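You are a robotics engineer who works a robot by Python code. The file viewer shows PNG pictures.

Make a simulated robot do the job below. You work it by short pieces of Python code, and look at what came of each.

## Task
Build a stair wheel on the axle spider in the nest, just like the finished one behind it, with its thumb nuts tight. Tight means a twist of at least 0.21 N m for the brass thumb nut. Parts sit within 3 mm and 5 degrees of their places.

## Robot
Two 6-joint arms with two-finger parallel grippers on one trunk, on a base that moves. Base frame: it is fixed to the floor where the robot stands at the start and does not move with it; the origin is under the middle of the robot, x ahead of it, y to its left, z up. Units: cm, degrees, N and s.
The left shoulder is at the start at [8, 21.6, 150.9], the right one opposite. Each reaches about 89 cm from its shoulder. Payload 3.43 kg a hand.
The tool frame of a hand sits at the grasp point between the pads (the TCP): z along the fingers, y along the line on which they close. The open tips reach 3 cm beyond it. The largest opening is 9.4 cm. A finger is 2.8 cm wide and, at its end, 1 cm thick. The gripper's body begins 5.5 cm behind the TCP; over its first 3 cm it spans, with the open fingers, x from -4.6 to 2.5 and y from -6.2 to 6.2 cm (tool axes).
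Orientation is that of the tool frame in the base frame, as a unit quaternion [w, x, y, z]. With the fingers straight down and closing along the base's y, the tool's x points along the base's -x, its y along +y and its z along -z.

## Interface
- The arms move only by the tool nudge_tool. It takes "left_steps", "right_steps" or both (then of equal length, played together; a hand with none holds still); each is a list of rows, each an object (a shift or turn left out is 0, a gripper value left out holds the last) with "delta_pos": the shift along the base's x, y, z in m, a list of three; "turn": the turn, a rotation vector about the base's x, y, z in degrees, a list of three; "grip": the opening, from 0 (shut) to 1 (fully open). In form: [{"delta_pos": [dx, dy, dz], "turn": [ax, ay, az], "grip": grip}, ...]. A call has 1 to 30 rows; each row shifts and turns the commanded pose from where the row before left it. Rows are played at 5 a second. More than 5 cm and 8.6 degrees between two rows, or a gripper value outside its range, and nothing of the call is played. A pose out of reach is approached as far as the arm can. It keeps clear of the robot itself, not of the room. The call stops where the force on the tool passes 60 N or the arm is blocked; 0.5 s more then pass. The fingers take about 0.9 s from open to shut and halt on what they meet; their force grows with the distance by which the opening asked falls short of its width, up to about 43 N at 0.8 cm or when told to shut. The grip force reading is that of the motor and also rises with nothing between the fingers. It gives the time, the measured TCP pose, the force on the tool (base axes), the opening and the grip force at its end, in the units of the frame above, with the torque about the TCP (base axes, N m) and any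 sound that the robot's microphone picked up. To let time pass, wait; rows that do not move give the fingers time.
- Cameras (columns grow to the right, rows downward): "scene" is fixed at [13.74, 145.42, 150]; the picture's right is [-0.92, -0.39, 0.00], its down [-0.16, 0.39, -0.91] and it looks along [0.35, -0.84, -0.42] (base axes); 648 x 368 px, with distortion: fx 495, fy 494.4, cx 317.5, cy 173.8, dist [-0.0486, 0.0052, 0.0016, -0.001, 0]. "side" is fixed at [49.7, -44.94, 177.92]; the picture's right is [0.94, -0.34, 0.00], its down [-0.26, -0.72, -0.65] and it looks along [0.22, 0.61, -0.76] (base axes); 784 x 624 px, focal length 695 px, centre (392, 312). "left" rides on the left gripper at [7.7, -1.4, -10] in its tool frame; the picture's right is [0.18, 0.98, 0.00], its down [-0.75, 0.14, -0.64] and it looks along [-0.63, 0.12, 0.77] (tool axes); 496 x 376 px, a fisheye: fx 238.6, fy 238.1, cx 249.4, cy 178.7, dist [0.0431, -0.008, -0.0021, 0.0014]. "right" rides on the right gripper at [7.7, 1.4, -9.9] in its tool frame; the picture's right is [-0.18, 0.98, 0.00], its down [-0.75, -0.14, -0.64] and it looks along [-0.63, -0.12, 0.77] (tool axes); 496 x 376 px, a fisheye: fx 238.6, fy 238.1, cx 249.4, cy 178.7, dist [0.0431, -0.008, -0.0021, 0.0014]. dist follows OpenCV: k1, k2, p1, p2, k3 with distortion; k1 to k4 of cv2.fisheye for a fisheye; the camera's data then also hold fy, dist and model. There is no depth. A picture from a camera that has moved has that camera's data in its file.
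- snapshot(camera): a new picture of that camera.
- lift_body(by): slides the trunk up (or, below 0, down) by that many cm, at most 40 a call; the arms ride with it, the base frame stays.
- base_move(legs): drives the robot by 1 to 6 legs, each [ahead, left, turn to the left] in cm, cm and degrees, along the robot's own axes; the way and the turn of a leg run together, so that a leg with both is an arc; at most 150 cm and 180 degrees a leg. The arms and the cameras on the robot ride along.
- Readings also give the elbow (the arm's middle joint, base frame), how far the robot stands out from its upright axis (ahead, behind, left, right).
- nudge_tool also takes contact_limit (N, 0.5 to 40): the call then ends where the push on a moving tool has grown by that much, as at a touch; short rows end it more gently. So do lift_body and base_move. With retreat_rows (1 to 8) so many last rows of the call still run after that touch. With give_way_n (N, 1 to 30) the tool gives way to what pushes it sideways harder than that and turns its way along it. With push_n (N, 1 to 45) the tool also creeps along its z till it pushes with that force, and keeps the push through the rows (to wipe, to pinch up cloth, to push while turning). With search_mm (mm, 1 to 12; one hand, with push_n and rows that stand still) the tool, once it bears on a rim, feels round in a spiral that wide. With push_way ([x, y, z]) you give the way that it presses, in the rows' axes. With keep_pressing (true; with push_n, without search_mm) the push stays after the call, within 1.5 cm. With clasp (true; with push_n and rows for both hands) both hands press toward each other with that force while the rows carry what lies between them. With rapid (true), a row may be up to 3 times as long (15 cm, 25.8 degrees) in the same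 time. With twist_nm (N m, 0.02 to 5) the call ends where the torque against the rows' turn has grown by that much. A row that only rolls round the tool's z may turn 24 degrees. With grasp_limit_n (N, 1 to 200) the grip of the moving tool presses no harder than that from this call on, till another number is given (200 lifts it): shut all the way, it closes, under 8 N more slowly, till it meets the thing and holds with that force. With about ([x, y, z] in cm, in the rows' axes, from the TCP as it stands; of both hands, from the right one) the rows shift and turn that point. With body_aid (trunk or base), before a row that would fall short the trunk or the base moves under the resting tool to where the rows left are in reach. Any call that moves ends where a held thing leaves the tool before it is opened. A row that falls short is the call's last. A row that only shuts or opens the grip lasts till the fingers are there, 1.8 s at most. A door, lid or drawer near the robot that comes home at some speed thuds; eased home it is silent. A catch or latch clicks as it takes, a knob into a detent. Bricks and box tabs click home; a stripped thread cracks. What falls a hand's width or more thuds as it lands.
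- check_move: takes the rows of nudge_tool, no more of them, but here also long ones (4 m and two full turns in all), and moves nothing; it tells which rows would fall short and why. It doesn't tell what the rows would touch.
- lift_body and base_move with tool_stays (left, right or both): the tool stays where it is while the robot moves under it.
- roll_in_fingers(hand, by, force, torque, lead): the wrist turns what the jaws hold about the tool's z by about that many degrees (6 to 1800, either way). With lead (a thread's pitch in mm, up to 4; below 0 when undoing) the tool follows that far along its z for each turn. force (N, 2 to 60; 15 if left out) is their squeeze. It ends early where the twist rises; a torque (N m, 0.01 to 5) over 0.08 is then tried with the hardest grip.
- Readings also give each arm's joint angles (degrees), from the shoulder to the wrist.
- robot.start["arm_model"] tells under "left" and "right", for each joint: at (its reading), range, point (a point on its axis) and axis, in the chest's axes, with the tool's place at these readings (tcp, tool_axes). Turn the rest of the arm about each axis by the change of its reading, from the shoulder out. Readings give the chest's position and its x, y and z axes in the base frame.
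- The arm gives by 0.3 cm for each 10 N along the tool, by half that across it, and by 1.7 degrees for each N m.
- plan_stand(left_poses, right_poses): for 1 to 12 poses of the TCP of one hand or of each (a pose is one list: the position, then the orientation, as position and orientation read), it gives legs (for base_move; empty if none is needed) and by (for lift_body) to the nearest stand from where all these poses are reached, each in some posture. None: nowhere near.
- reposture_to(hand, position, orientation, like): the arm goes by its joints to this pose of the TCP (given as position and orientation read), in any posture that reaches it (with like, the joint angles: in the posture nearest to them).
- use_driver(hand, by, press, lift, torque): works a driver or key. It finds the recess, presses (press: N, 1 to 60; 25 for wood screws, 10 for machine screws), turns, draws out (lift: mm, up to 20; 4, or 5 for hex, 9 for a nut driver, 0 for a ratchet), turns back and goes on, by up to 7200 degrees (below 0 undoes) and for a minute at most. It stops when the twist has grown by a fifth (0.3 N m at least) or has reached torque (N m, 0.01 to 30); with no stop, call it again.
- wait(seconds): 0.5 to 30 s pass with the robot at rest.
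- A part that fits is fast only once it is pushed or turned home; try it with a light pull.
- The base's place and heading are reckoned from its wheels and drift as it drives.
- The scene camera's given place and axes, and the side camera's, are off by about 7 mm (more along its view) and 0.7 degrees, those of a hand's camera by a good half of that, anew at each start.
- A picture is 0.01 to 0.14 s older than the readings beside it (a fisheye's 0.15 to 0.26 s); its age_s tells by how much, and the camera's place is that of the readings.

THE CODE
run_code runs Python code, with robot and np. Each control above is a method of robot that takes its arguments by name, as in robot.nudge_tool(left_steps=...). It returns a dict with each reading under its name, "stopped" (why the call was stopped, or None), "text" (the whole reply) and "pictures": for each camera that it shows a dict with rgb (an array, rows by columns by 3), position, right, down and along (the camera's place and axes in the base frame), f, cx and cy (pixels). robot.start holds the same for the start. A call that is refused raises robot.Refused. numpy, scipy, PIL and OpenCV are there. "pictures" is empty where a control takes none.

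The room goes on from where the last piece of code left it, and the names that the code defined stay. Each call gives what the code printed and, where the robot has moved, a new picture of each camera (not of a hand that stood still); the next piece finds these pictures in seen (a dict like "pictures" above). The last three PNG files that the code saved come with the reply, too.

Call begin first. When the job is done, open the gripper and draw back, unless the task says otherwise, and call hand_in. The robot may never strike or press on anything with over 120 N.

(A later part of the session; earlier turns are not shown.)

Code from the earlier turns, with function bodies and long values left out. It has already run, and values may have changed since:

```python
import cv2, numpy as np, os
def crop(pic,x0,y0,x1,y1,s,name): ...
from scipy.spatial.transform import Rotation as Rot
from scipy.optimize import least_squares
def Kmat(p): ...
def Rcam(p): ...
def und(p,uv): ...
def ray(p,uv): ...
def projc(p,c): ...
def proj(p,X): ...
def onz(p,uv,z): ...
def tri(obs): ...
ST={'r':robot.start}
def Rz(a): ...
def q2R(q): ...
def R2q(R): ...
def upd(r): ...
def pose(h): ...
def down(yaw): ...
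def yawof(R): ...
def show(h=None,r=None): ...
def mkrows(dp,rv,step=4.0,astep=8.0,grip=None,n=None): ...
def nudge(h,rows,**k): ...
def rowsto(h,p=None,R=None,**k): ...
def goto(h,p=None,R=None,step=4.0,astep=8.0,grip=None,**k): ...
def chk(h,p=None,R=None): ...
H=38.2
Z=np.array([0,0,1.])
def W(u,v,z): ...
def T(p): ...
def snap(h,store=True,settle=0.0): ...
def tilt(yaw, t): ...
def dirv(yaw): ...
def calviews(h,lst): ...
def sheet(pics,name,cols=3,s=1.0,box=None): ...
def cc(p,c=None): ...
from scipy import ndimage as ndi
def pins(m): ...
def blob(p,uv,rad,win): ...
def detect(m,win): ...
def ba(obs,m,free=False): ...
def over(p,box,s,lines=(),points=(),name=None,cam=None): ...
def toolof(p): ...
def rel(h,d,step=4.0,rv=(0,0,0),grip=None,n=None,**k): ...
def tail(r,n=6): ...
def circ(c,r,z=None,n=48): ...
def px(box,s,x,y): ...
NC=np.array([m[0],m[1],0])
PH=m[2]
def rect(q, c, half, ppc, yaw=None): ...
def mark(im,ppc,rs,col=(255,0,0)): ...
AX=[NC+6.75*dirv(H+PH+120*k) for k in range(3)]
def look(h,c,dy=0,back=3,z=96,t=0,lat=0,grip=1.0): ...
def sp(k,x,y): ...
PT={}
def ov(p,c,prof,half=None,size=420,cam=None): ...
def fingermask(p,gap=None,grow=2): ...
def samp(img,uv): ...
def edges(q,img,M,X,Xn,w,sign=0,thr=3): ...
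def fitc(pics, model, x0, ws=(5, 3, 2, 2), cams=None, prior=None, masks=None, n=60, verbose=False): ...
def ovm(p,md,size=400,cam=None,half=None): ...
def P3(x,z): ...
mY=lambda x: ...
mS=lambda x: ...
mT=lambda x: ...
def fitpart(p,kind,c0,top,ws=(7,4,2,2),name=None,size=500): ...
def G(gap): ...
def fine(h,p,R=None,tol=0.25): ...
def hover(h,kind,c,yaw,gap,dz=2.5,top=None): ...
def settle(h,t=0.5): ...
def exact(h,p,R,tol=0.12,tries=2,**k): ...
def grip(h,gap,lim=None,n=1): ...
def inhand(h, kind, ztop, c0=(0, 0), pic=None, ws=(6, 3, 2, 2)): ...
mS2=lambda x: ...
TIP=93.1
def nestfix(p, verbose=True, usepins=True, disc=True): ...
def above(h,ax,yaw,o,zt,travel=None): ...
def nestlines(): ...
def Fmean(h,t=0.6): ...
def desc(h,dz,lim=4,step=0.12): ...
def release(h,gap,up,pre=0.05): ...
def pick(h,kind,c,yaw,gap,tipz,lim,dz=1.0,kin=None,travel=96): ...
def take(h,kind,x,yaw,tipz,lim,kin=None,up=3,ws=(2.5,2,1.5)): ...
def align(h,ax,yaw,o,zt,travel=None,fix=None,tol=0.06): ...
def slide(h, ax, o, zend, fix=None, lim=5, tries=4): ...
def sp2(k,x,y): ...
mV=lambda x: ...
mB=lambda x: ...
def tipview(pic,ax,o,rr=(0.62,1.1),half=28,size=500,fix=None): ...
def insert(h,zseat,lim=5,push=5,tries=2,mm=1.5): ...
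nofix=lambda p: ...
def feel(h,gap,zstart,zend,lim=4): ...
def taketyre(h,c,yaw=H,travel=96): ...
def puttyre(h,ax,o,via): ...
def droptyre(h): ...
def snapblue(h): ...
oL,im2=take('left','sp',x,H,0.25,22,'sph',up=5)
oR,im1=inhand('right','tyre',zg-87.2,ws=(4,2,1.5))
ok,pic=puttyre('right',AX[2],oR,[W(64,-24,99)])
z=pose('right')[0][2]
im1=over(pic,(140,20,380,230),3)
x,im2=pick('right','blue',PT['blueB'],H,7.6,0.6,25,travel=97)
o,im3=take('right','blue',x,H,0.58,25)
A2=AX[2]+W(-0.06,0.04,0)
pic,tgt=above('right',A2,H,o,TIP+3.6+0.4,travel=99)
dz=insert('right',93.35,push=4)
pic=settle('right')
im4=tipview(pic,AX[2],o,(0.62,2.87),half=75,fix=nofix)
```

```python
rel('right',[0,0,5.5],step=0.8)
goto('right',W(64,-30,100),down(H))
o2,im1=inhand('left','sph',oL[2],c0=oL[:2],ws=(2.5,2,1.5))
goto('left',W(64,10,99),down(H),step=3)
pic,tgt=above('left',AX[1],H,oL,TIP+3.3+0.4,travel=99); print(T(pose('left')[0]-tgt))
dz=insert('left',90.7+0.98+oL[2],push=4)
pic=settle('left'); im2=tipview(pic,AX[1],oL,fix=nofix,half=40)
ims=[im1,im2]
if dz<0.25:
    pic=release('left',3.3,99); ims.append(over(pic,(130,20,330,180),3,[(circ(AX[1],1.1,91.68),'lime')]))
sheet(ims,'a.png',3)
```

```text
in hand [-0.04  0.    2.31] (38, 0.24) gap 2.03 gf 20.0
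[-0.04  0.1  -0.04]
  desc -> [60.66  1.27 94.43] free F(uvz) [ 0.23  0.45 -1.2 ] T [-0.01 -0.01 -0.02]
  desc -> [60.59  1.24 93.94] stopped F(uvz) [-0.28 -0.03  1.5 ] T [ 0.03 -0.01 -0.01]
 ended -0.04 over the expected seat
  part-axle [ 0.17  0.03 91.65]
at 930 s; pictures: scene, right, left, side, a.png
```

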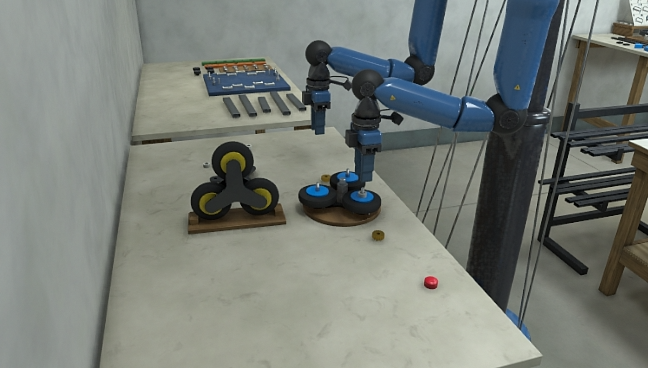

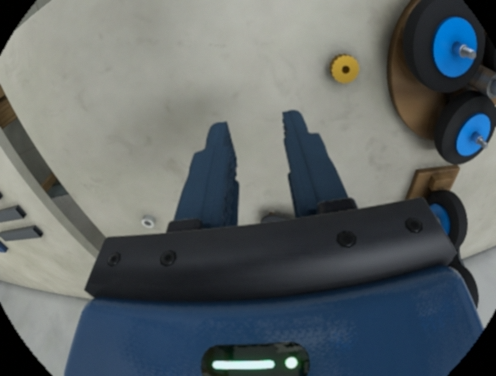

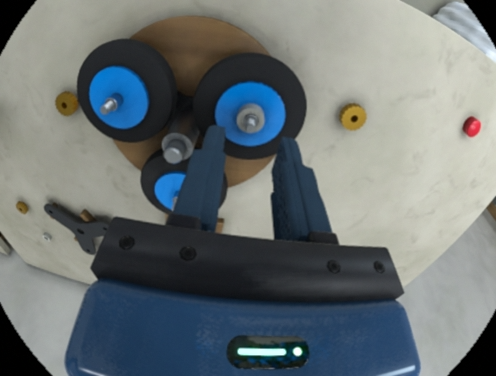

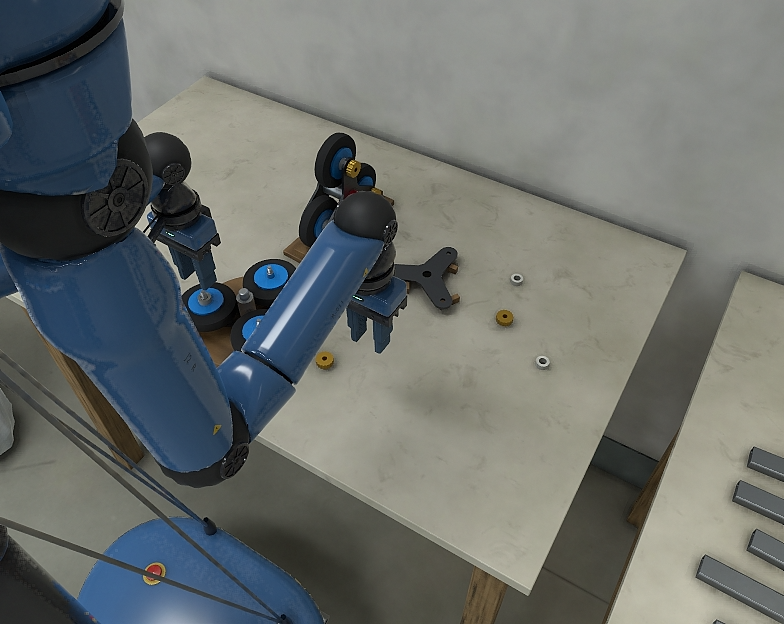

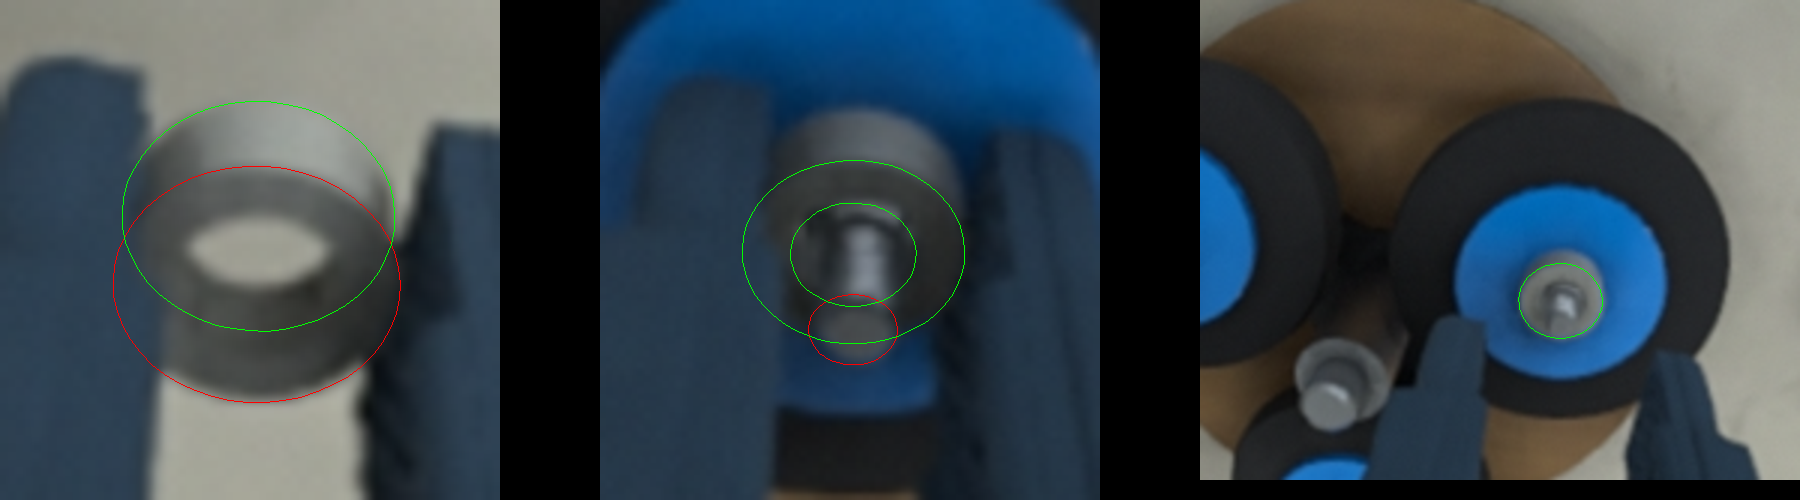

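```python
goto('left',W(66,20,100),down(H))
def path(h,pts,R=None,step=3):
    for p_ in pts:
        c=chk(h,p_,R if R is not None else down(H))
        if 'every' not in c: print(h,T(p_),c[:300]); return False
        goto(h,p_,R if R is not None else down(H),step=step)
    return True
ok=path('left',[W(80,20.8,102),W(90,20.8,113),W(95,20.8,123),W(96.3,20.8,131)])
ok&=path('right',[W(80,-37,102),W(90,-39,113),W(95,-39.5,122),W(97.3,-39.5,128)])
show()
if ok:
    r=upd(robot.lift_body(by=-32)); tail(r); show()
    print(chk('right',P3(PT['sp2'],88.1),down(H))[:400])
```

```text
left p [ 62.98  75.91 131.18] yaw 38.2 zax [-0.01  0.   -1.  ] F [0.7, 0.1, -0.2] T [-0.01, 0.0, -0.01] gap 3.34 gf 0.1 J [6.4, 71.6, 0.0, 40.9, -0.5, -112.7, -6.6]
right p [100.79  29.3  128.19] yaw 38.5 zax [-0.  0. -1.] F [0.3, 0.2, -1.4] T [0.0, 0.01, 0.03] gap 3.03 gf 0.0 J [8.2, 73.9, 0.0, 30.6, 0.1, -104.5, -8.5]
  stopped: None | t 943.2 chest [22.68, 7.33, 150.9]
   
left p [62.78 75.85 99.23] yaw 38.2 zax [-0.01  0.   -1.  ] F [0.0, 0.7, 0.1] T [-0.04, 0.02, -0.02] gap 3.34 gf 0.2 J [6.4, 71.9, 0.0, 40.7, -0.5, -112.9, -6.6]
right p [100.88  29.09  96.31] yaw 37.8 zax [-0.  0. -1.] F [-1.1, -0.1, 0.9] T [0.0, 0.0, 0.04] gap 3.03 gf 0.0 J [8.3, 73.9, 0.0, 31.2, 0.1, -105.0, -8.0]
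  stopped: None | t 947.3 chest [22.8, 7.54, 118.6]
every row is in reach
at 947 s; pictures: scene, right, left, side
```

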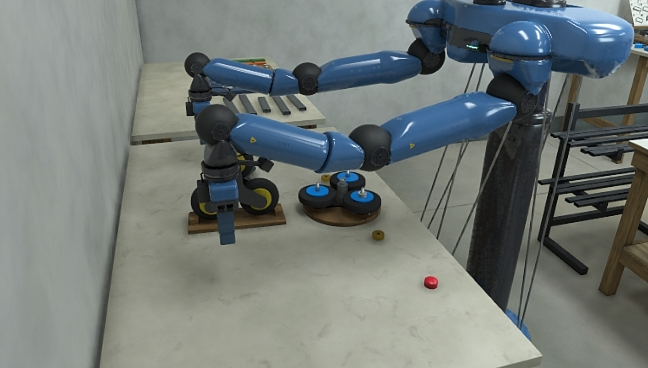

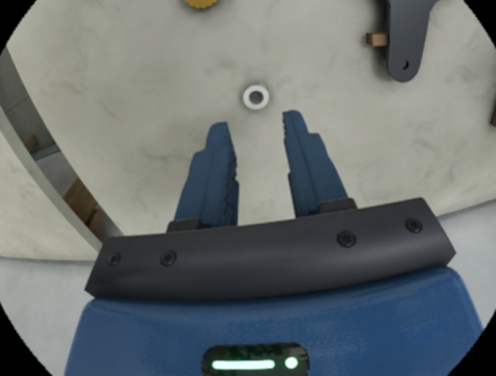

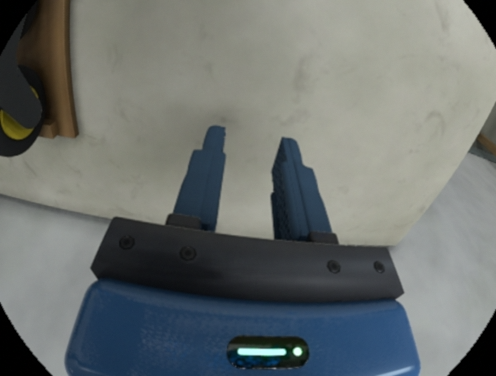

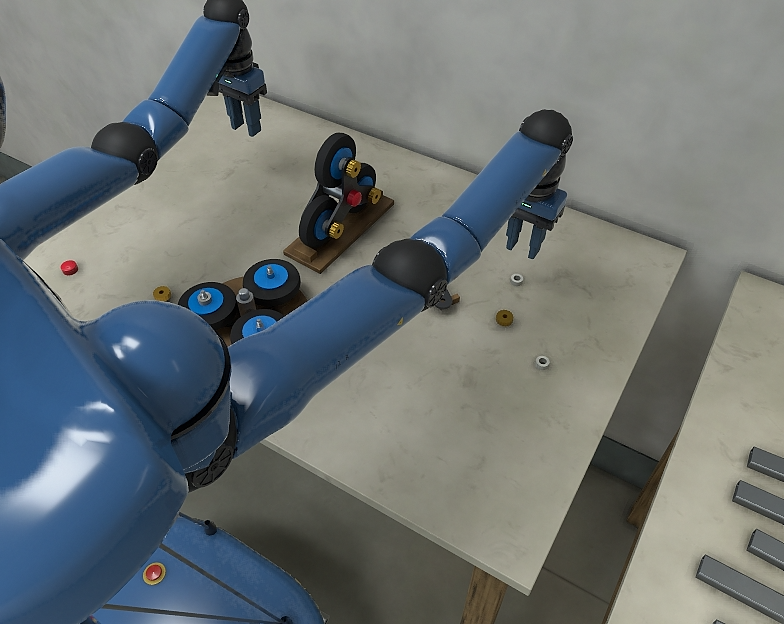

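```python
p=settle('right'); c=onz(cc(p),(256,97),86)[0]; print(T(c))
x,im1=pick('right','sp',c,H,4.5,0.3,18,travel=93)
o,im2=take('right','sp',x,H,0.25,22,'sph',up=5)
if 1.9<ST['r']['right_finger_gap']<2.3:
    r=upd(robot.lift_body(by=27.3)); tail(r)
    path('right',[W(94,-39.5,114),W(88,-38,107),W(76,-34,100)]); path('left',[W(93,20.8,115),W(86,20.8,107),W(74,22,101)])
show(); sheet([im1,im2],'a.png',2)
```

```text
[ 97.51 -39.36  86.  ]
part [ 97.47 -39.43  85.98] (91, 0.11) tool [ 97.36 -39.38  89.89] off(tool) [-0.11 -0.06  3.91]
in hand [-0.05 -0.01  2.28] (50, 0.17) gap 2.07 gf 18.7
   
left p [ 44.46  63.03 100.83] yaw 38.1 zax [ 0.    0.01 -1.  ] F [0.1, -0.5, 0.5] T [-0.01, 0.01, -0.02] gap 3.34 gf 0.1 J [11.2, 16.1, 0.0, 97.3, -0.3, -113.2, -11.3]
right p [ 80.77  20.41 100.1 ] yaw 37.9 zax [-0. -0. -1.] F [0.1, -1.0, 0.1] T [-0.03, 0.03, -0.03] gap 2.07 gf 18.4 J [5.4, 18.4, 0.0, 92.3, 0.1, -110.9, -5.1]
  stopped: None | t 971.4 chest [22.72, 7.52, 145.9]
at 971 s; pictures: scene, right, left, side, a.png
```

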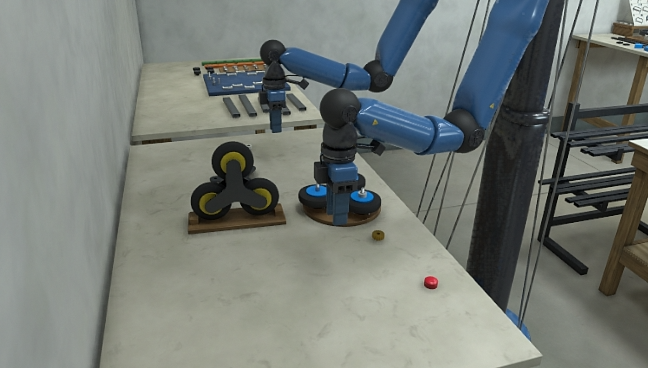

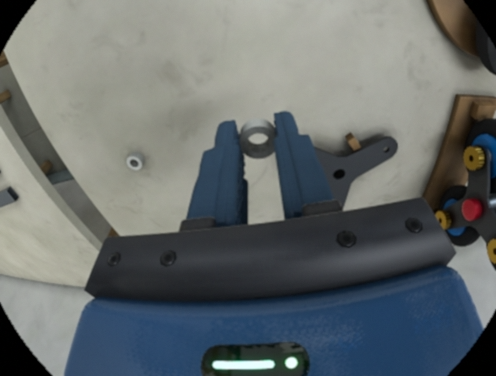

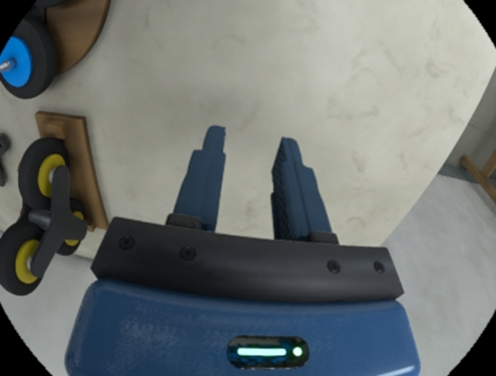

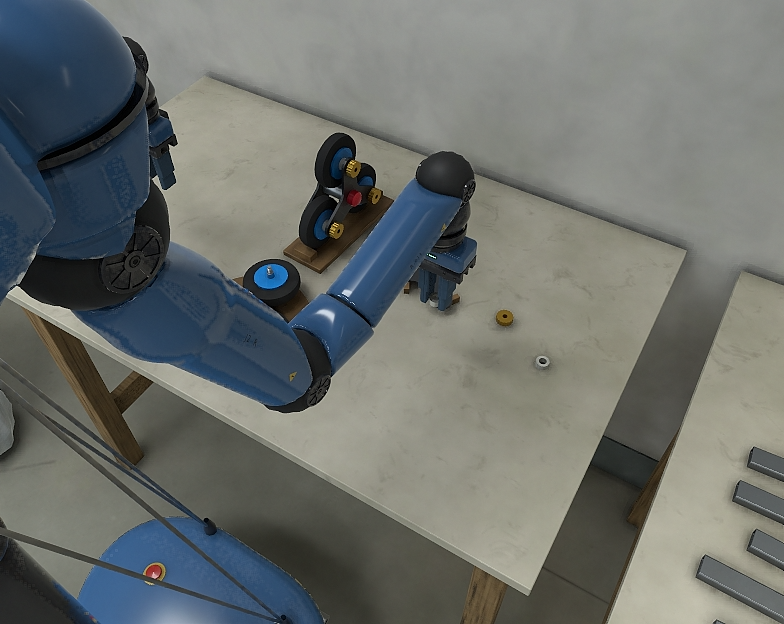

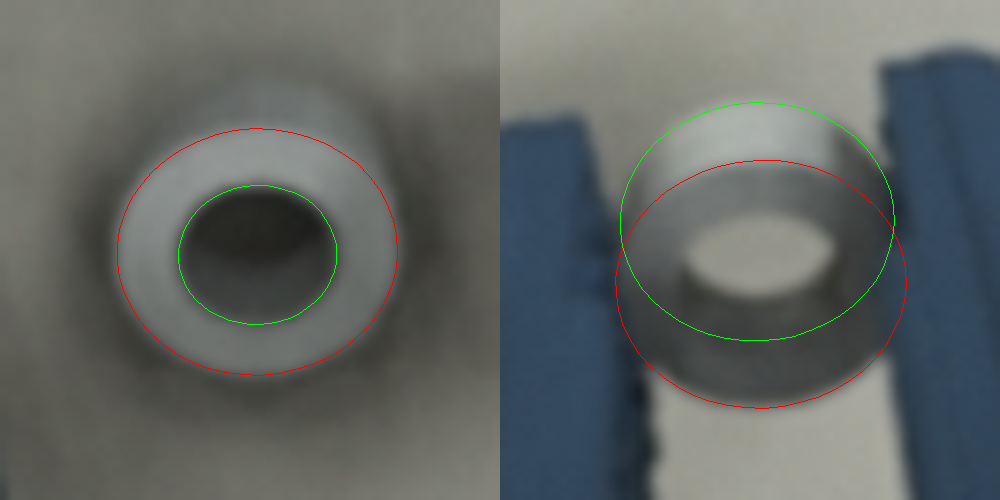

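```python
def putsp(h,ax,o):
    pic,tgt=above(h,ax,H,o,TIP+3.3+0.4,travel=98.3); print(T(pose(h)[0]-tgt))
    dz=insert(h,90.7+0.98+o[2],push=4)
    pic=settle(h); im=tipview(pic,ax,o,fix=nofix,half=40)
    if dz<0.25:
        pic=release(h,3.3,98.3); return True,over(pic,(150,0,400,200),2.5,[(circ(ax,1.1,91.68),'lime')])
    return False,im
goto('right',W(69,-20,98.5),down(H),step=3)
ok,im1=putsp('right',AX[0]+W(0,-0.04,0),o); ims=[im1]
if ok:
    goto('right',W(69,-24,98.3),down(H))
    x,im2=pick('right','sp',PT['sp6'],H,4.5,0.3,18,travel=96)
    o,im3=take('right','sp',x,H,0.25,22,'sph',up=5); ims+=[im2,im3]
    goto('right',W(80,-48,98.3),down(H),step=3); goto('right',W(63,-22,98.3),down(H),step=3)
    ok,im4=putsp('right',A2,o); ims.append(im4)
sheet(ims,'a.png',2)
```

```text
[-0.04  0.04 -0.  ]
  desc -> [70.75 -4.56 94.96] stopped F(uvz) [-0.38  0.17 -0.3 ] T [ 0.01  0.   -0.02]
   right joints allow a turn about the tool's z of: [140.0, -200.0] | the right tool went since the first touch: [-0.05, 0.02, 0.0]
  search -> [70.82 -4.45 93.91] F [ 1.49 -2.96  3.5 ] zax [ 0. -0. -1.]
 ended -0.1 over the expected seat
  part-axle [ 0.09  0.09 91.54]
part [ 82.52 -51.01  85.98] (91, 0.1) tool [ 82.72 -50.77  89.83] off(tool) [ 0.24 -0.2   3.85]
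in hand [-0.22 -0.01  2.34] (52, 0.15) gap 2.1 gf 18.6
[-0.02 -0.01 -0.03]
  desc -> [ 60.52 -10.56  94.98] stopped F(uvz) [2.34 1.85 1.6 ] T [ 0.07 -0.09  0.01]
   right joints allow a turn about the tool's z of: [140.0, -200.0] | the right tool went since the first touch: [0.04, 0.09, -1.08] | stopped in row 2 (right hand): it sank and bears again, or is held from two sides; the commanded pose is now the measured one
  search -> [ 60.64 -10.49  93.84] F [-0.23 -0.45  0.8 ] zax [-0.   -0.01 -1.  ]
 ended -0.2 over the expected seat
  part-axle [ 0.07 -0.03 91.47]
at 1042 s; pictures: scene, right, side, a.png
```

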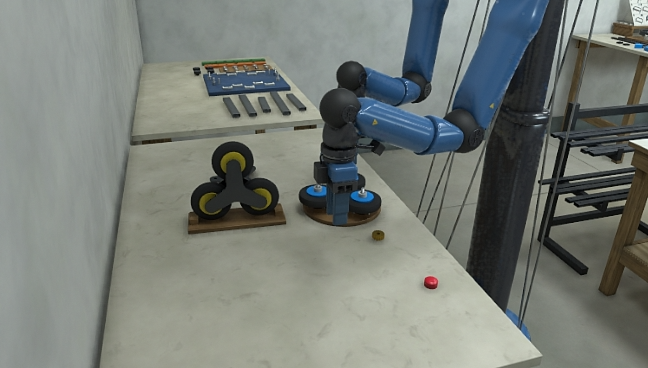

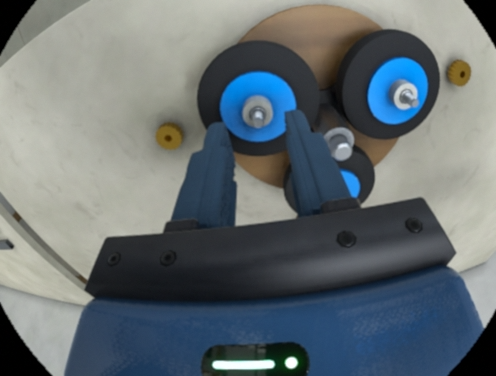

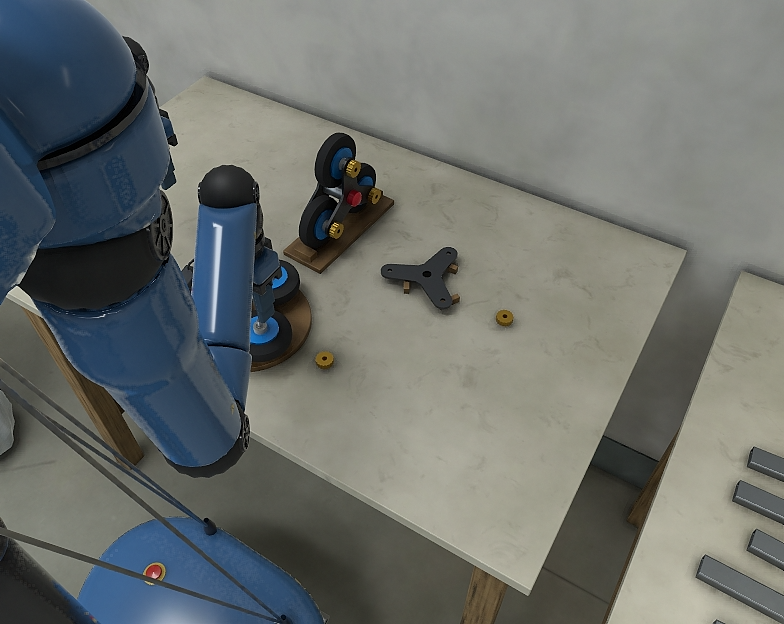

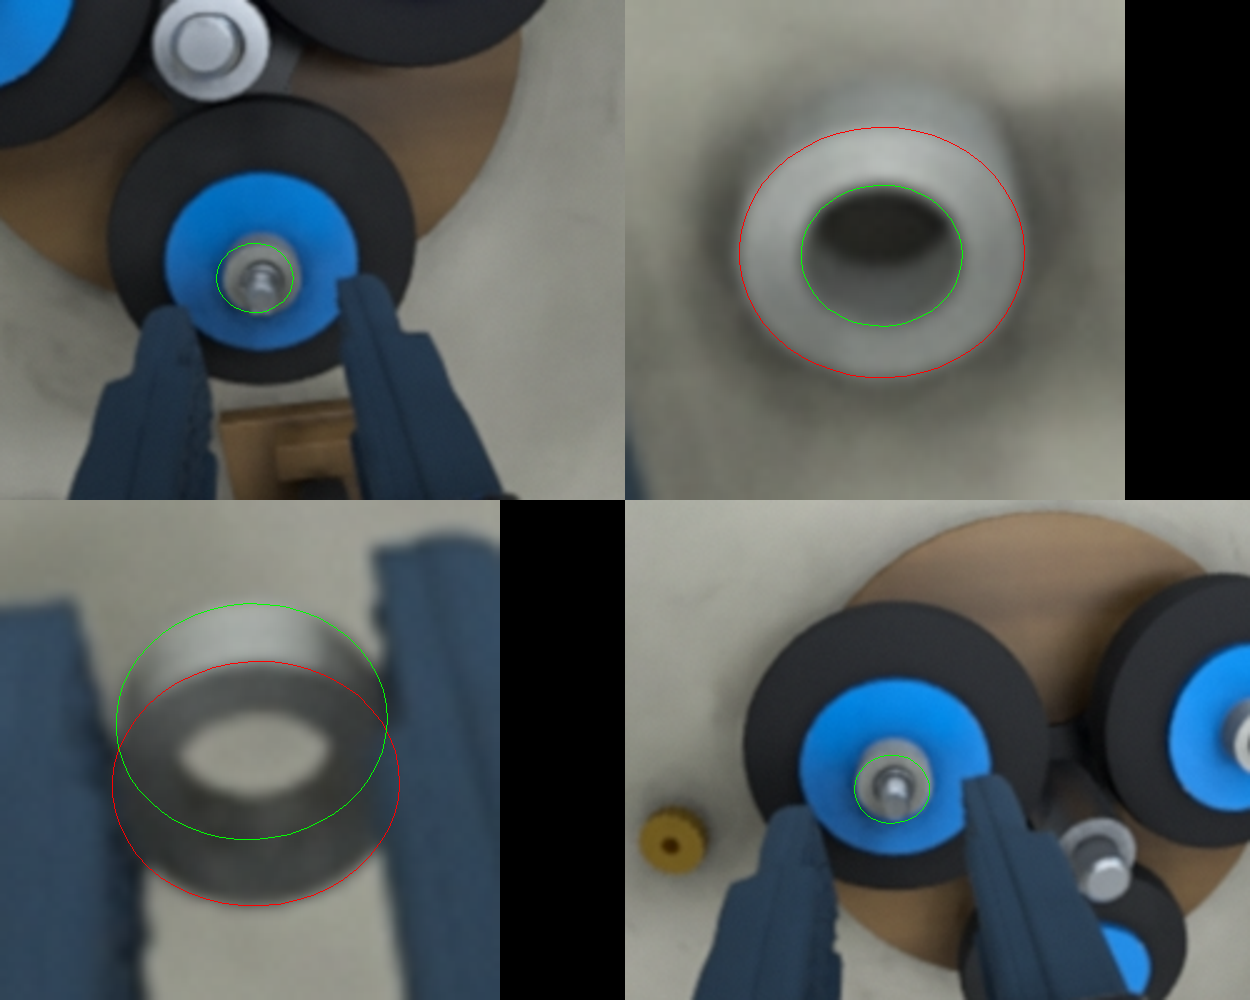

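```python
NV=[]
for dy,back in ((0,1.5),(-50,1.5),(60,1.5)):
    NV.append(look('right',NC,dy,back,99,grip=1.0))
goto('right',W(64,-20,99),down(H))
PV=[]
goto('right',W(76,-28,99),down(H))
for dy,back,z in ((0,5,98),(0,1,97),(45,4,98),(-30,4,99)):
    PV.append(look('right',W(86,-27,0),dy,back,z))
sheet([p for p in NV+PV if p],'a.png',3,1.3,(60,0,440,260))
```

```text
at 1062 s; pictures: scene, right, side, a.png
```

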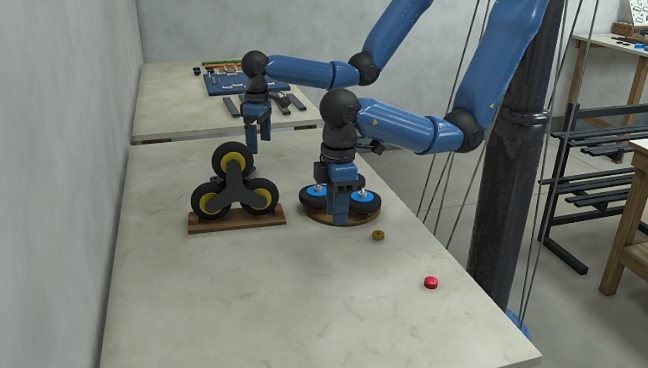

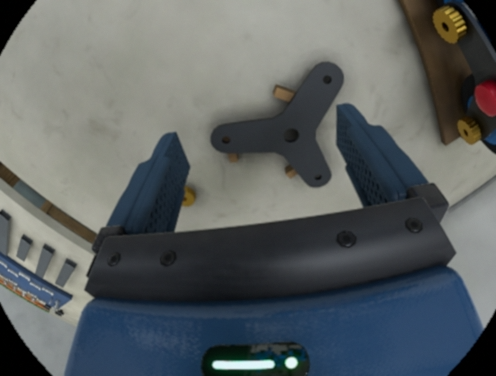

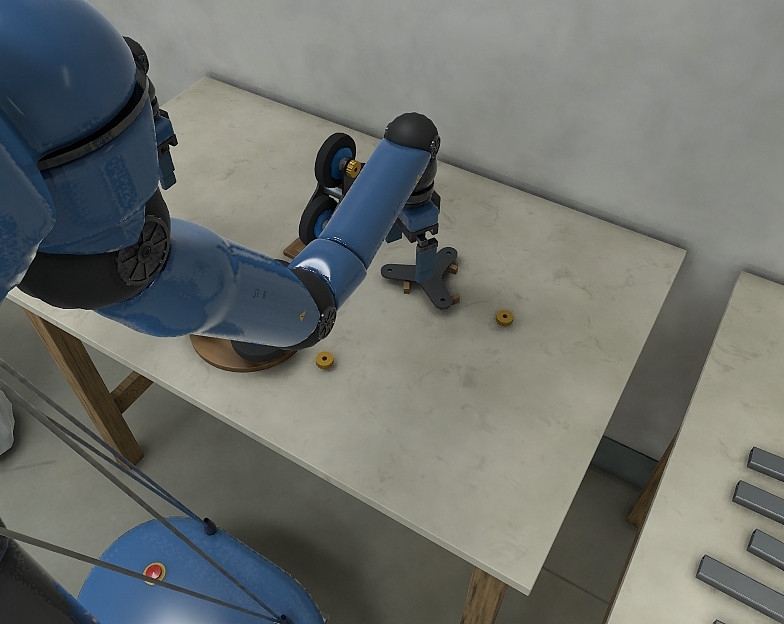

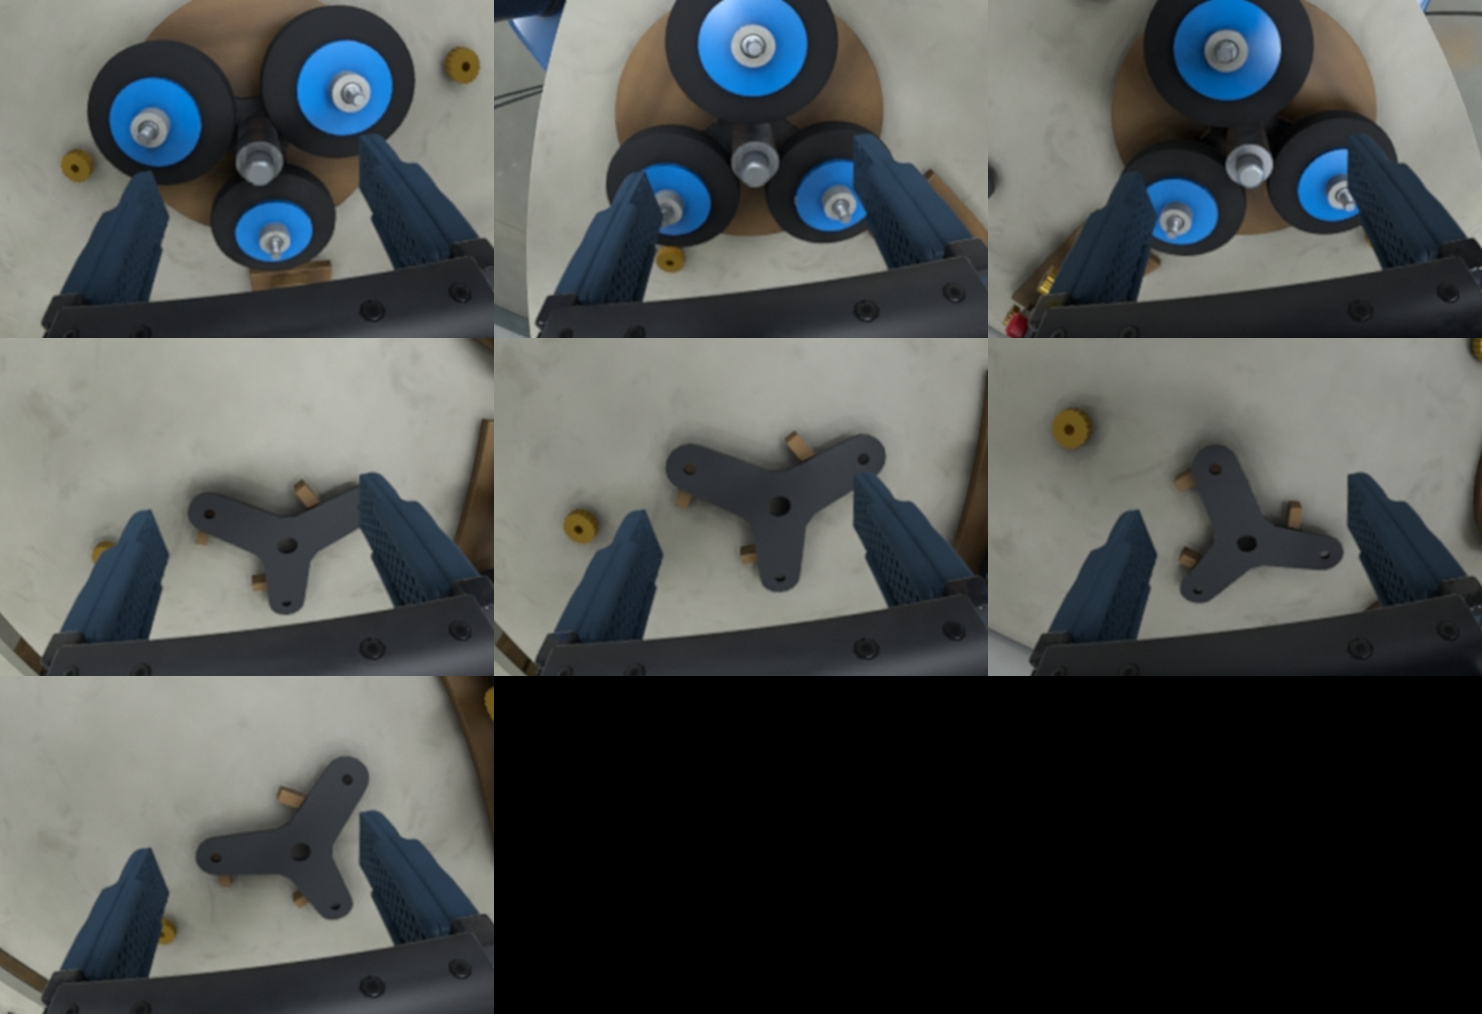

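```python
allv=NV+PV
def sv(i,x,y): return (cc(allv[i]),np.array([(x-494*(i%3))/1.3+60-0.5,(y-338*(i//3))/1.3-0.5]))
HO={}
for nm,o_ in {'c':[sv(3,287,545),sv(4,780,506),sv(5,1247,544),sv(6,301,852)],'R':[sv(3,209,514),sv(4,690,469),sv(5,1215,469),sv(6,216,858)],
 'L':[sv(4,863,459),sv(5,1324,554),sv(6,347,780)],'F':[sv(3,286,603),sv(4,780,579),sv(5,1198,591),sv(6,335,906)]}.items():
    X,e=tri(o_); HO[nm]=X; print(nm,T(X),np.ravel(e))
for k in 'RLF': d=HO[k]-HO['c']; print(k,np.linalg.norm(d[:2]),np.degrees(np.arctan2(d[1],d[0]))-H)
zp=np.mean([v[2] for v in HO.values()]); PC=P3(HO['c'],zp)
ims=[]
for p in PV[1:]:
    im=np.ascontiguousarray(rect(cc(p),PC,10,30))
    for i in range(0,601,30): cv2.line(im,(i,0),(i,5),(255,255,0)); cv2.line(im,(0,i),(5,i),(255,255,0))
    ims.append(im)
sheet(ims,'a.png',3)
def mSp(x,extra=True):
    L=[]
    for k in range(3):
        a=P3(x,0)+x[3]*dirv(H+x[2]+120*k); L+=[(P3(a,x[4]),2.87,'far',-1),(P3(a,x[4]-0.4),2.9,'near',-1)]
    return L
x,e=fitc(NV,mSp,[*NC[:2],PH,6.75,90.7],ws=(3,2,1.5)); print(T(P3(x,0)),x[2:],e,'was',T(NC),PH)
```

```text
c [ 88.96 -25.38  86.71] [-0.3  0.1  0.5  1.2  0.  -0.  -0.6 -1. ]
R [ 84.93 -30.95  86.75] [-0.7  0.   0.6  1.   0.1  0.4 -0.5 -0.9]
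L [ 86.22 -19.18  86.54] [ 0.1  1.  -0.2  0.3 -0.8 -1.1]
F [ 95.72 -26.14  86.81] [-0.2  0.2  0.6  0.1 -0.2  0.1 -0.3 -0.3]
R 6.8749108936680425 -125.89450695102246
L 6.783599012470838 113.83961572482694
F 6.799718736382485 -6.407106165703205
[64.08 -4.59  0.  ] [ 0.51  6.76 90.78] (404, 0.41) was [64.1  -4.65  0.  ] 0.9806066490505725
at 1062 s; pictures: a.png
```

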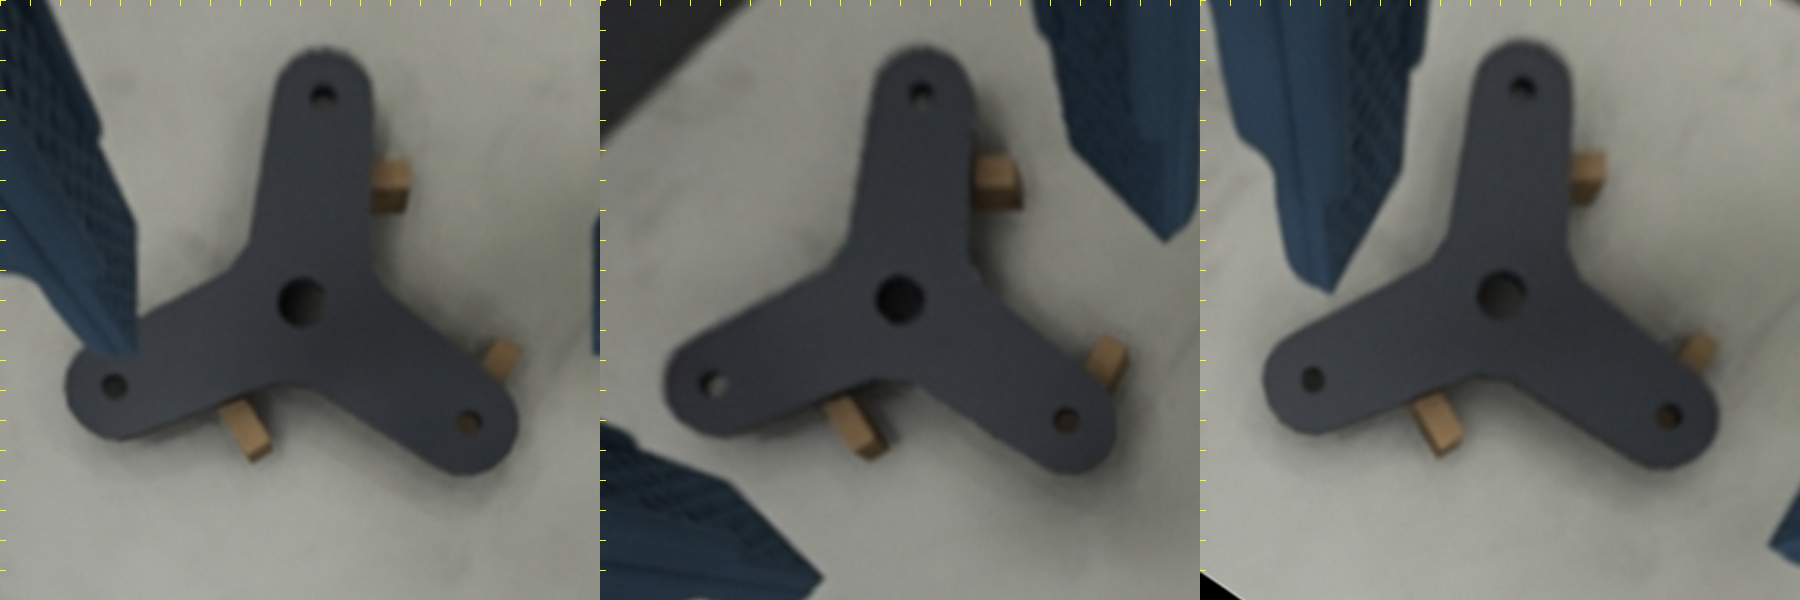

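```python
def plate_outline(w0=2.0,w1=1.62,Ra=6.76,rh=0.45,rc=0.85):
    Pn=[];Nn=[]
    for k in range(3):
        Rk=Rz(120*k)
        pts=[];nr=[]
        for a in np.radians(np.linspace(-80,80,15)): pts.append([Ra+w1*np.cos(a),w1*np.sin(a),0]); nr.append([np.cos(a),np.sin(a),0])
        sl=np.arctan2(w0-w1,Ra-1.95)
        for sg in (1,-1):
            for t in np.linspace(0.1,0.95,10): pts.append([1.95+t*(Ra-1.95),sg*(w0+t*(w1-w0)),0]); nr.append([np.sin(sl),sg*np.cos(sl),0])
        for a in np.radians(np.arange(0,360,30)): pts.append([Ra+rh*np.cos(a),rh*np.sin(a),0]); nr.append([-np.cos(a),-np.sin(a),0])
        for a in np.radians(np.arange(0,120,20)): pts.append([rc*np.cos(a),rc*np.sin(a),0]); nr.append([-np.cos(a),-np.sin(a),0])
        Pn.append(np.array(pts)@Rk.T);Nn.append(np.array(nr)@Rk.T)
    return np.vstack(Pn),np.vstack(Nn)
def fitshape(pics,fn,x0,prior,ws=(4,2.5,1.5),cams=None,sign=1,masks=None):
    # fn(x,campos)-> points, normals (world)
    x0=np.array(x0,float); x=x0.copy(); cams=cams or [cc(p) for p in pics]
    imgs=[ndi.gaussian_filter(p['rgb'].astype(float),(0.6,0.6,0)) for p in pics]; Ms=masks or [fingermask(p) for p in pics]
    for w in ws:
        ob=[]
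        for vi,q in enumerate(cams):
            X,N=fn(x,q['position']); Tn=np.cross(Z,N)
            e,nn,ok=edges(q,imgs[vi],Ms[vi],X,(X+0.02*Tn,X+0.02*N),w,sign,thr=4); ob.append((ok,e,nn))
        def res(x):
            return np.concatenate([((proj(q,fn(x,q['position'])[0])-e)*nn).sum(1)[ok] for q,(ok,e,nn) in zip(cams,ob)]+[(x-x0)/prior*0.4])
        sol=least_squares(res,x,loss='soft_l1',f_scale=0.4); x=sol.x
    rr=res(x); return x,(len(rr),round(float(np.median(np.abs(rr))),2))
def plate_fn(x,cam):
    # x: cx,cy,z,angle(base),thickness,w0,w1,rh,rc,tiltx,tilty
    Pp,Np=plate_outline(x[5],x[6],6.76,x[7],x[8]); R=Rot.from_rotvec([x[9],x[10],0],degrees=True).as_matrix()@Rz(x[3])
    X=Pp@R.T+x[:3]; N=Np@R.T; facing=((cam-X)*N).sum(1)>0
    return X-np.outer(facing,R[:,2])*x[4],N
x0=np.r_[PC[:2],86.8,H-125.9,0.4,2.0,1.62,0.45,0.85,0,0]
xp,e=fitshape(PV,plate_fn,x0,np.array([1,1,1,5,.3,.3,.3,.2,.2,.01,.01])); print(T(xp[:3]),xp[3]-H,xp[4:],e)
ims=[over(p,(170,40,380,210),3.2,points=[(plate_fn(xp,cc(p)['position'])[0],'red')]) for p in PV[1:3]]
sheet(ims,'a.png',2)
yawP=xp[3]; gp=P3(xp,0)+3.6*dirv(yawP)
print(T(gp),chk('right',P3(gp,88.9),down(yawP))[:300])
```

```text
[ 88.93 -25.43  86.75] -125.89355899839082 [0.48 2.03 1.73 0.4  0.87 0.   0.  ] (431, 0.49)
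[ 86.82 -28.35   0.  ] every row is in reach
at 1062 s; pictures: scene, side, a.png
```

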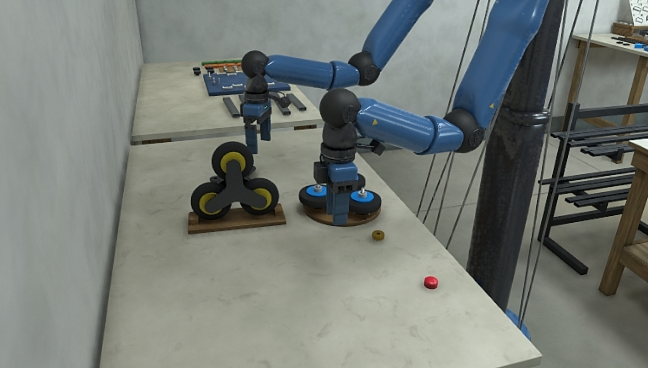

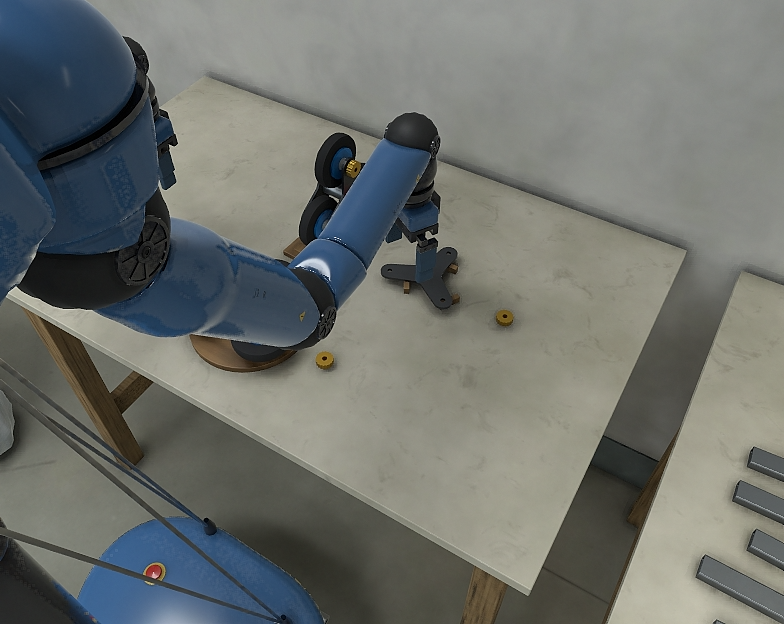

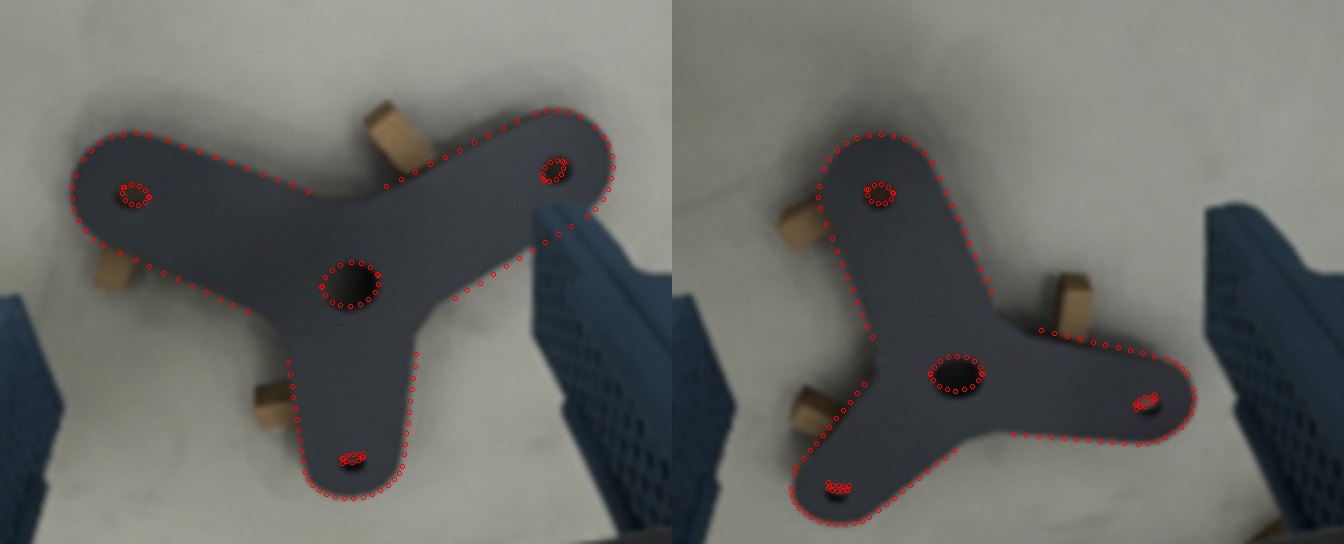

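```python
goto('right',P3(gp,98),down(H-60),grip=G(5.2))
goto('right',P3(gp,96),down(yawP))
pic=exact('right',P3(gp,90.6),down(yawP)); show('right')
x0=np.r_[xp[:4],0.45,2.03,1.7,0.44,0.86,0,0]
x1,e=fitshape([pic],plate_fn,x0,np.array([1,1,.2,5,.01,.05,.05,.02,.02,.01,.01])); tp,R=toolof(pic)
print(T(x1[:3]),x1[3]-H,e,'in tool',R.T@(x1[:3]-tp),'dyaw',x1[3]-yawof(R))
over(pic,(80,0,420,230),3.5,points=[(plate_fn(x1,cc(pic)['position'])[0],'red')],name='a.png');
```

```text
right p [85.77 31.33 90.64] yaw -87.8 zax [ 0.  0. -1.] F [-0.3, -0.1, -0.1] T [-0.03, -0.01, 0.01] gap 5.18 gf 0.0 J [-1.4, 38.5, 0.0, 42.1, 0.0, -80.5, 127.4]
  stopped: None | t 1068.2 chest [22.86, 7.43, 145.99]
[ 89.02 -25.47  86.79] -125.92126586672732 (98, 0.23) in tool [3.65 0.06 3.81] dyaw 0.22444052209787912
at 1068 s; pictures: scene, right, side, a.png
```

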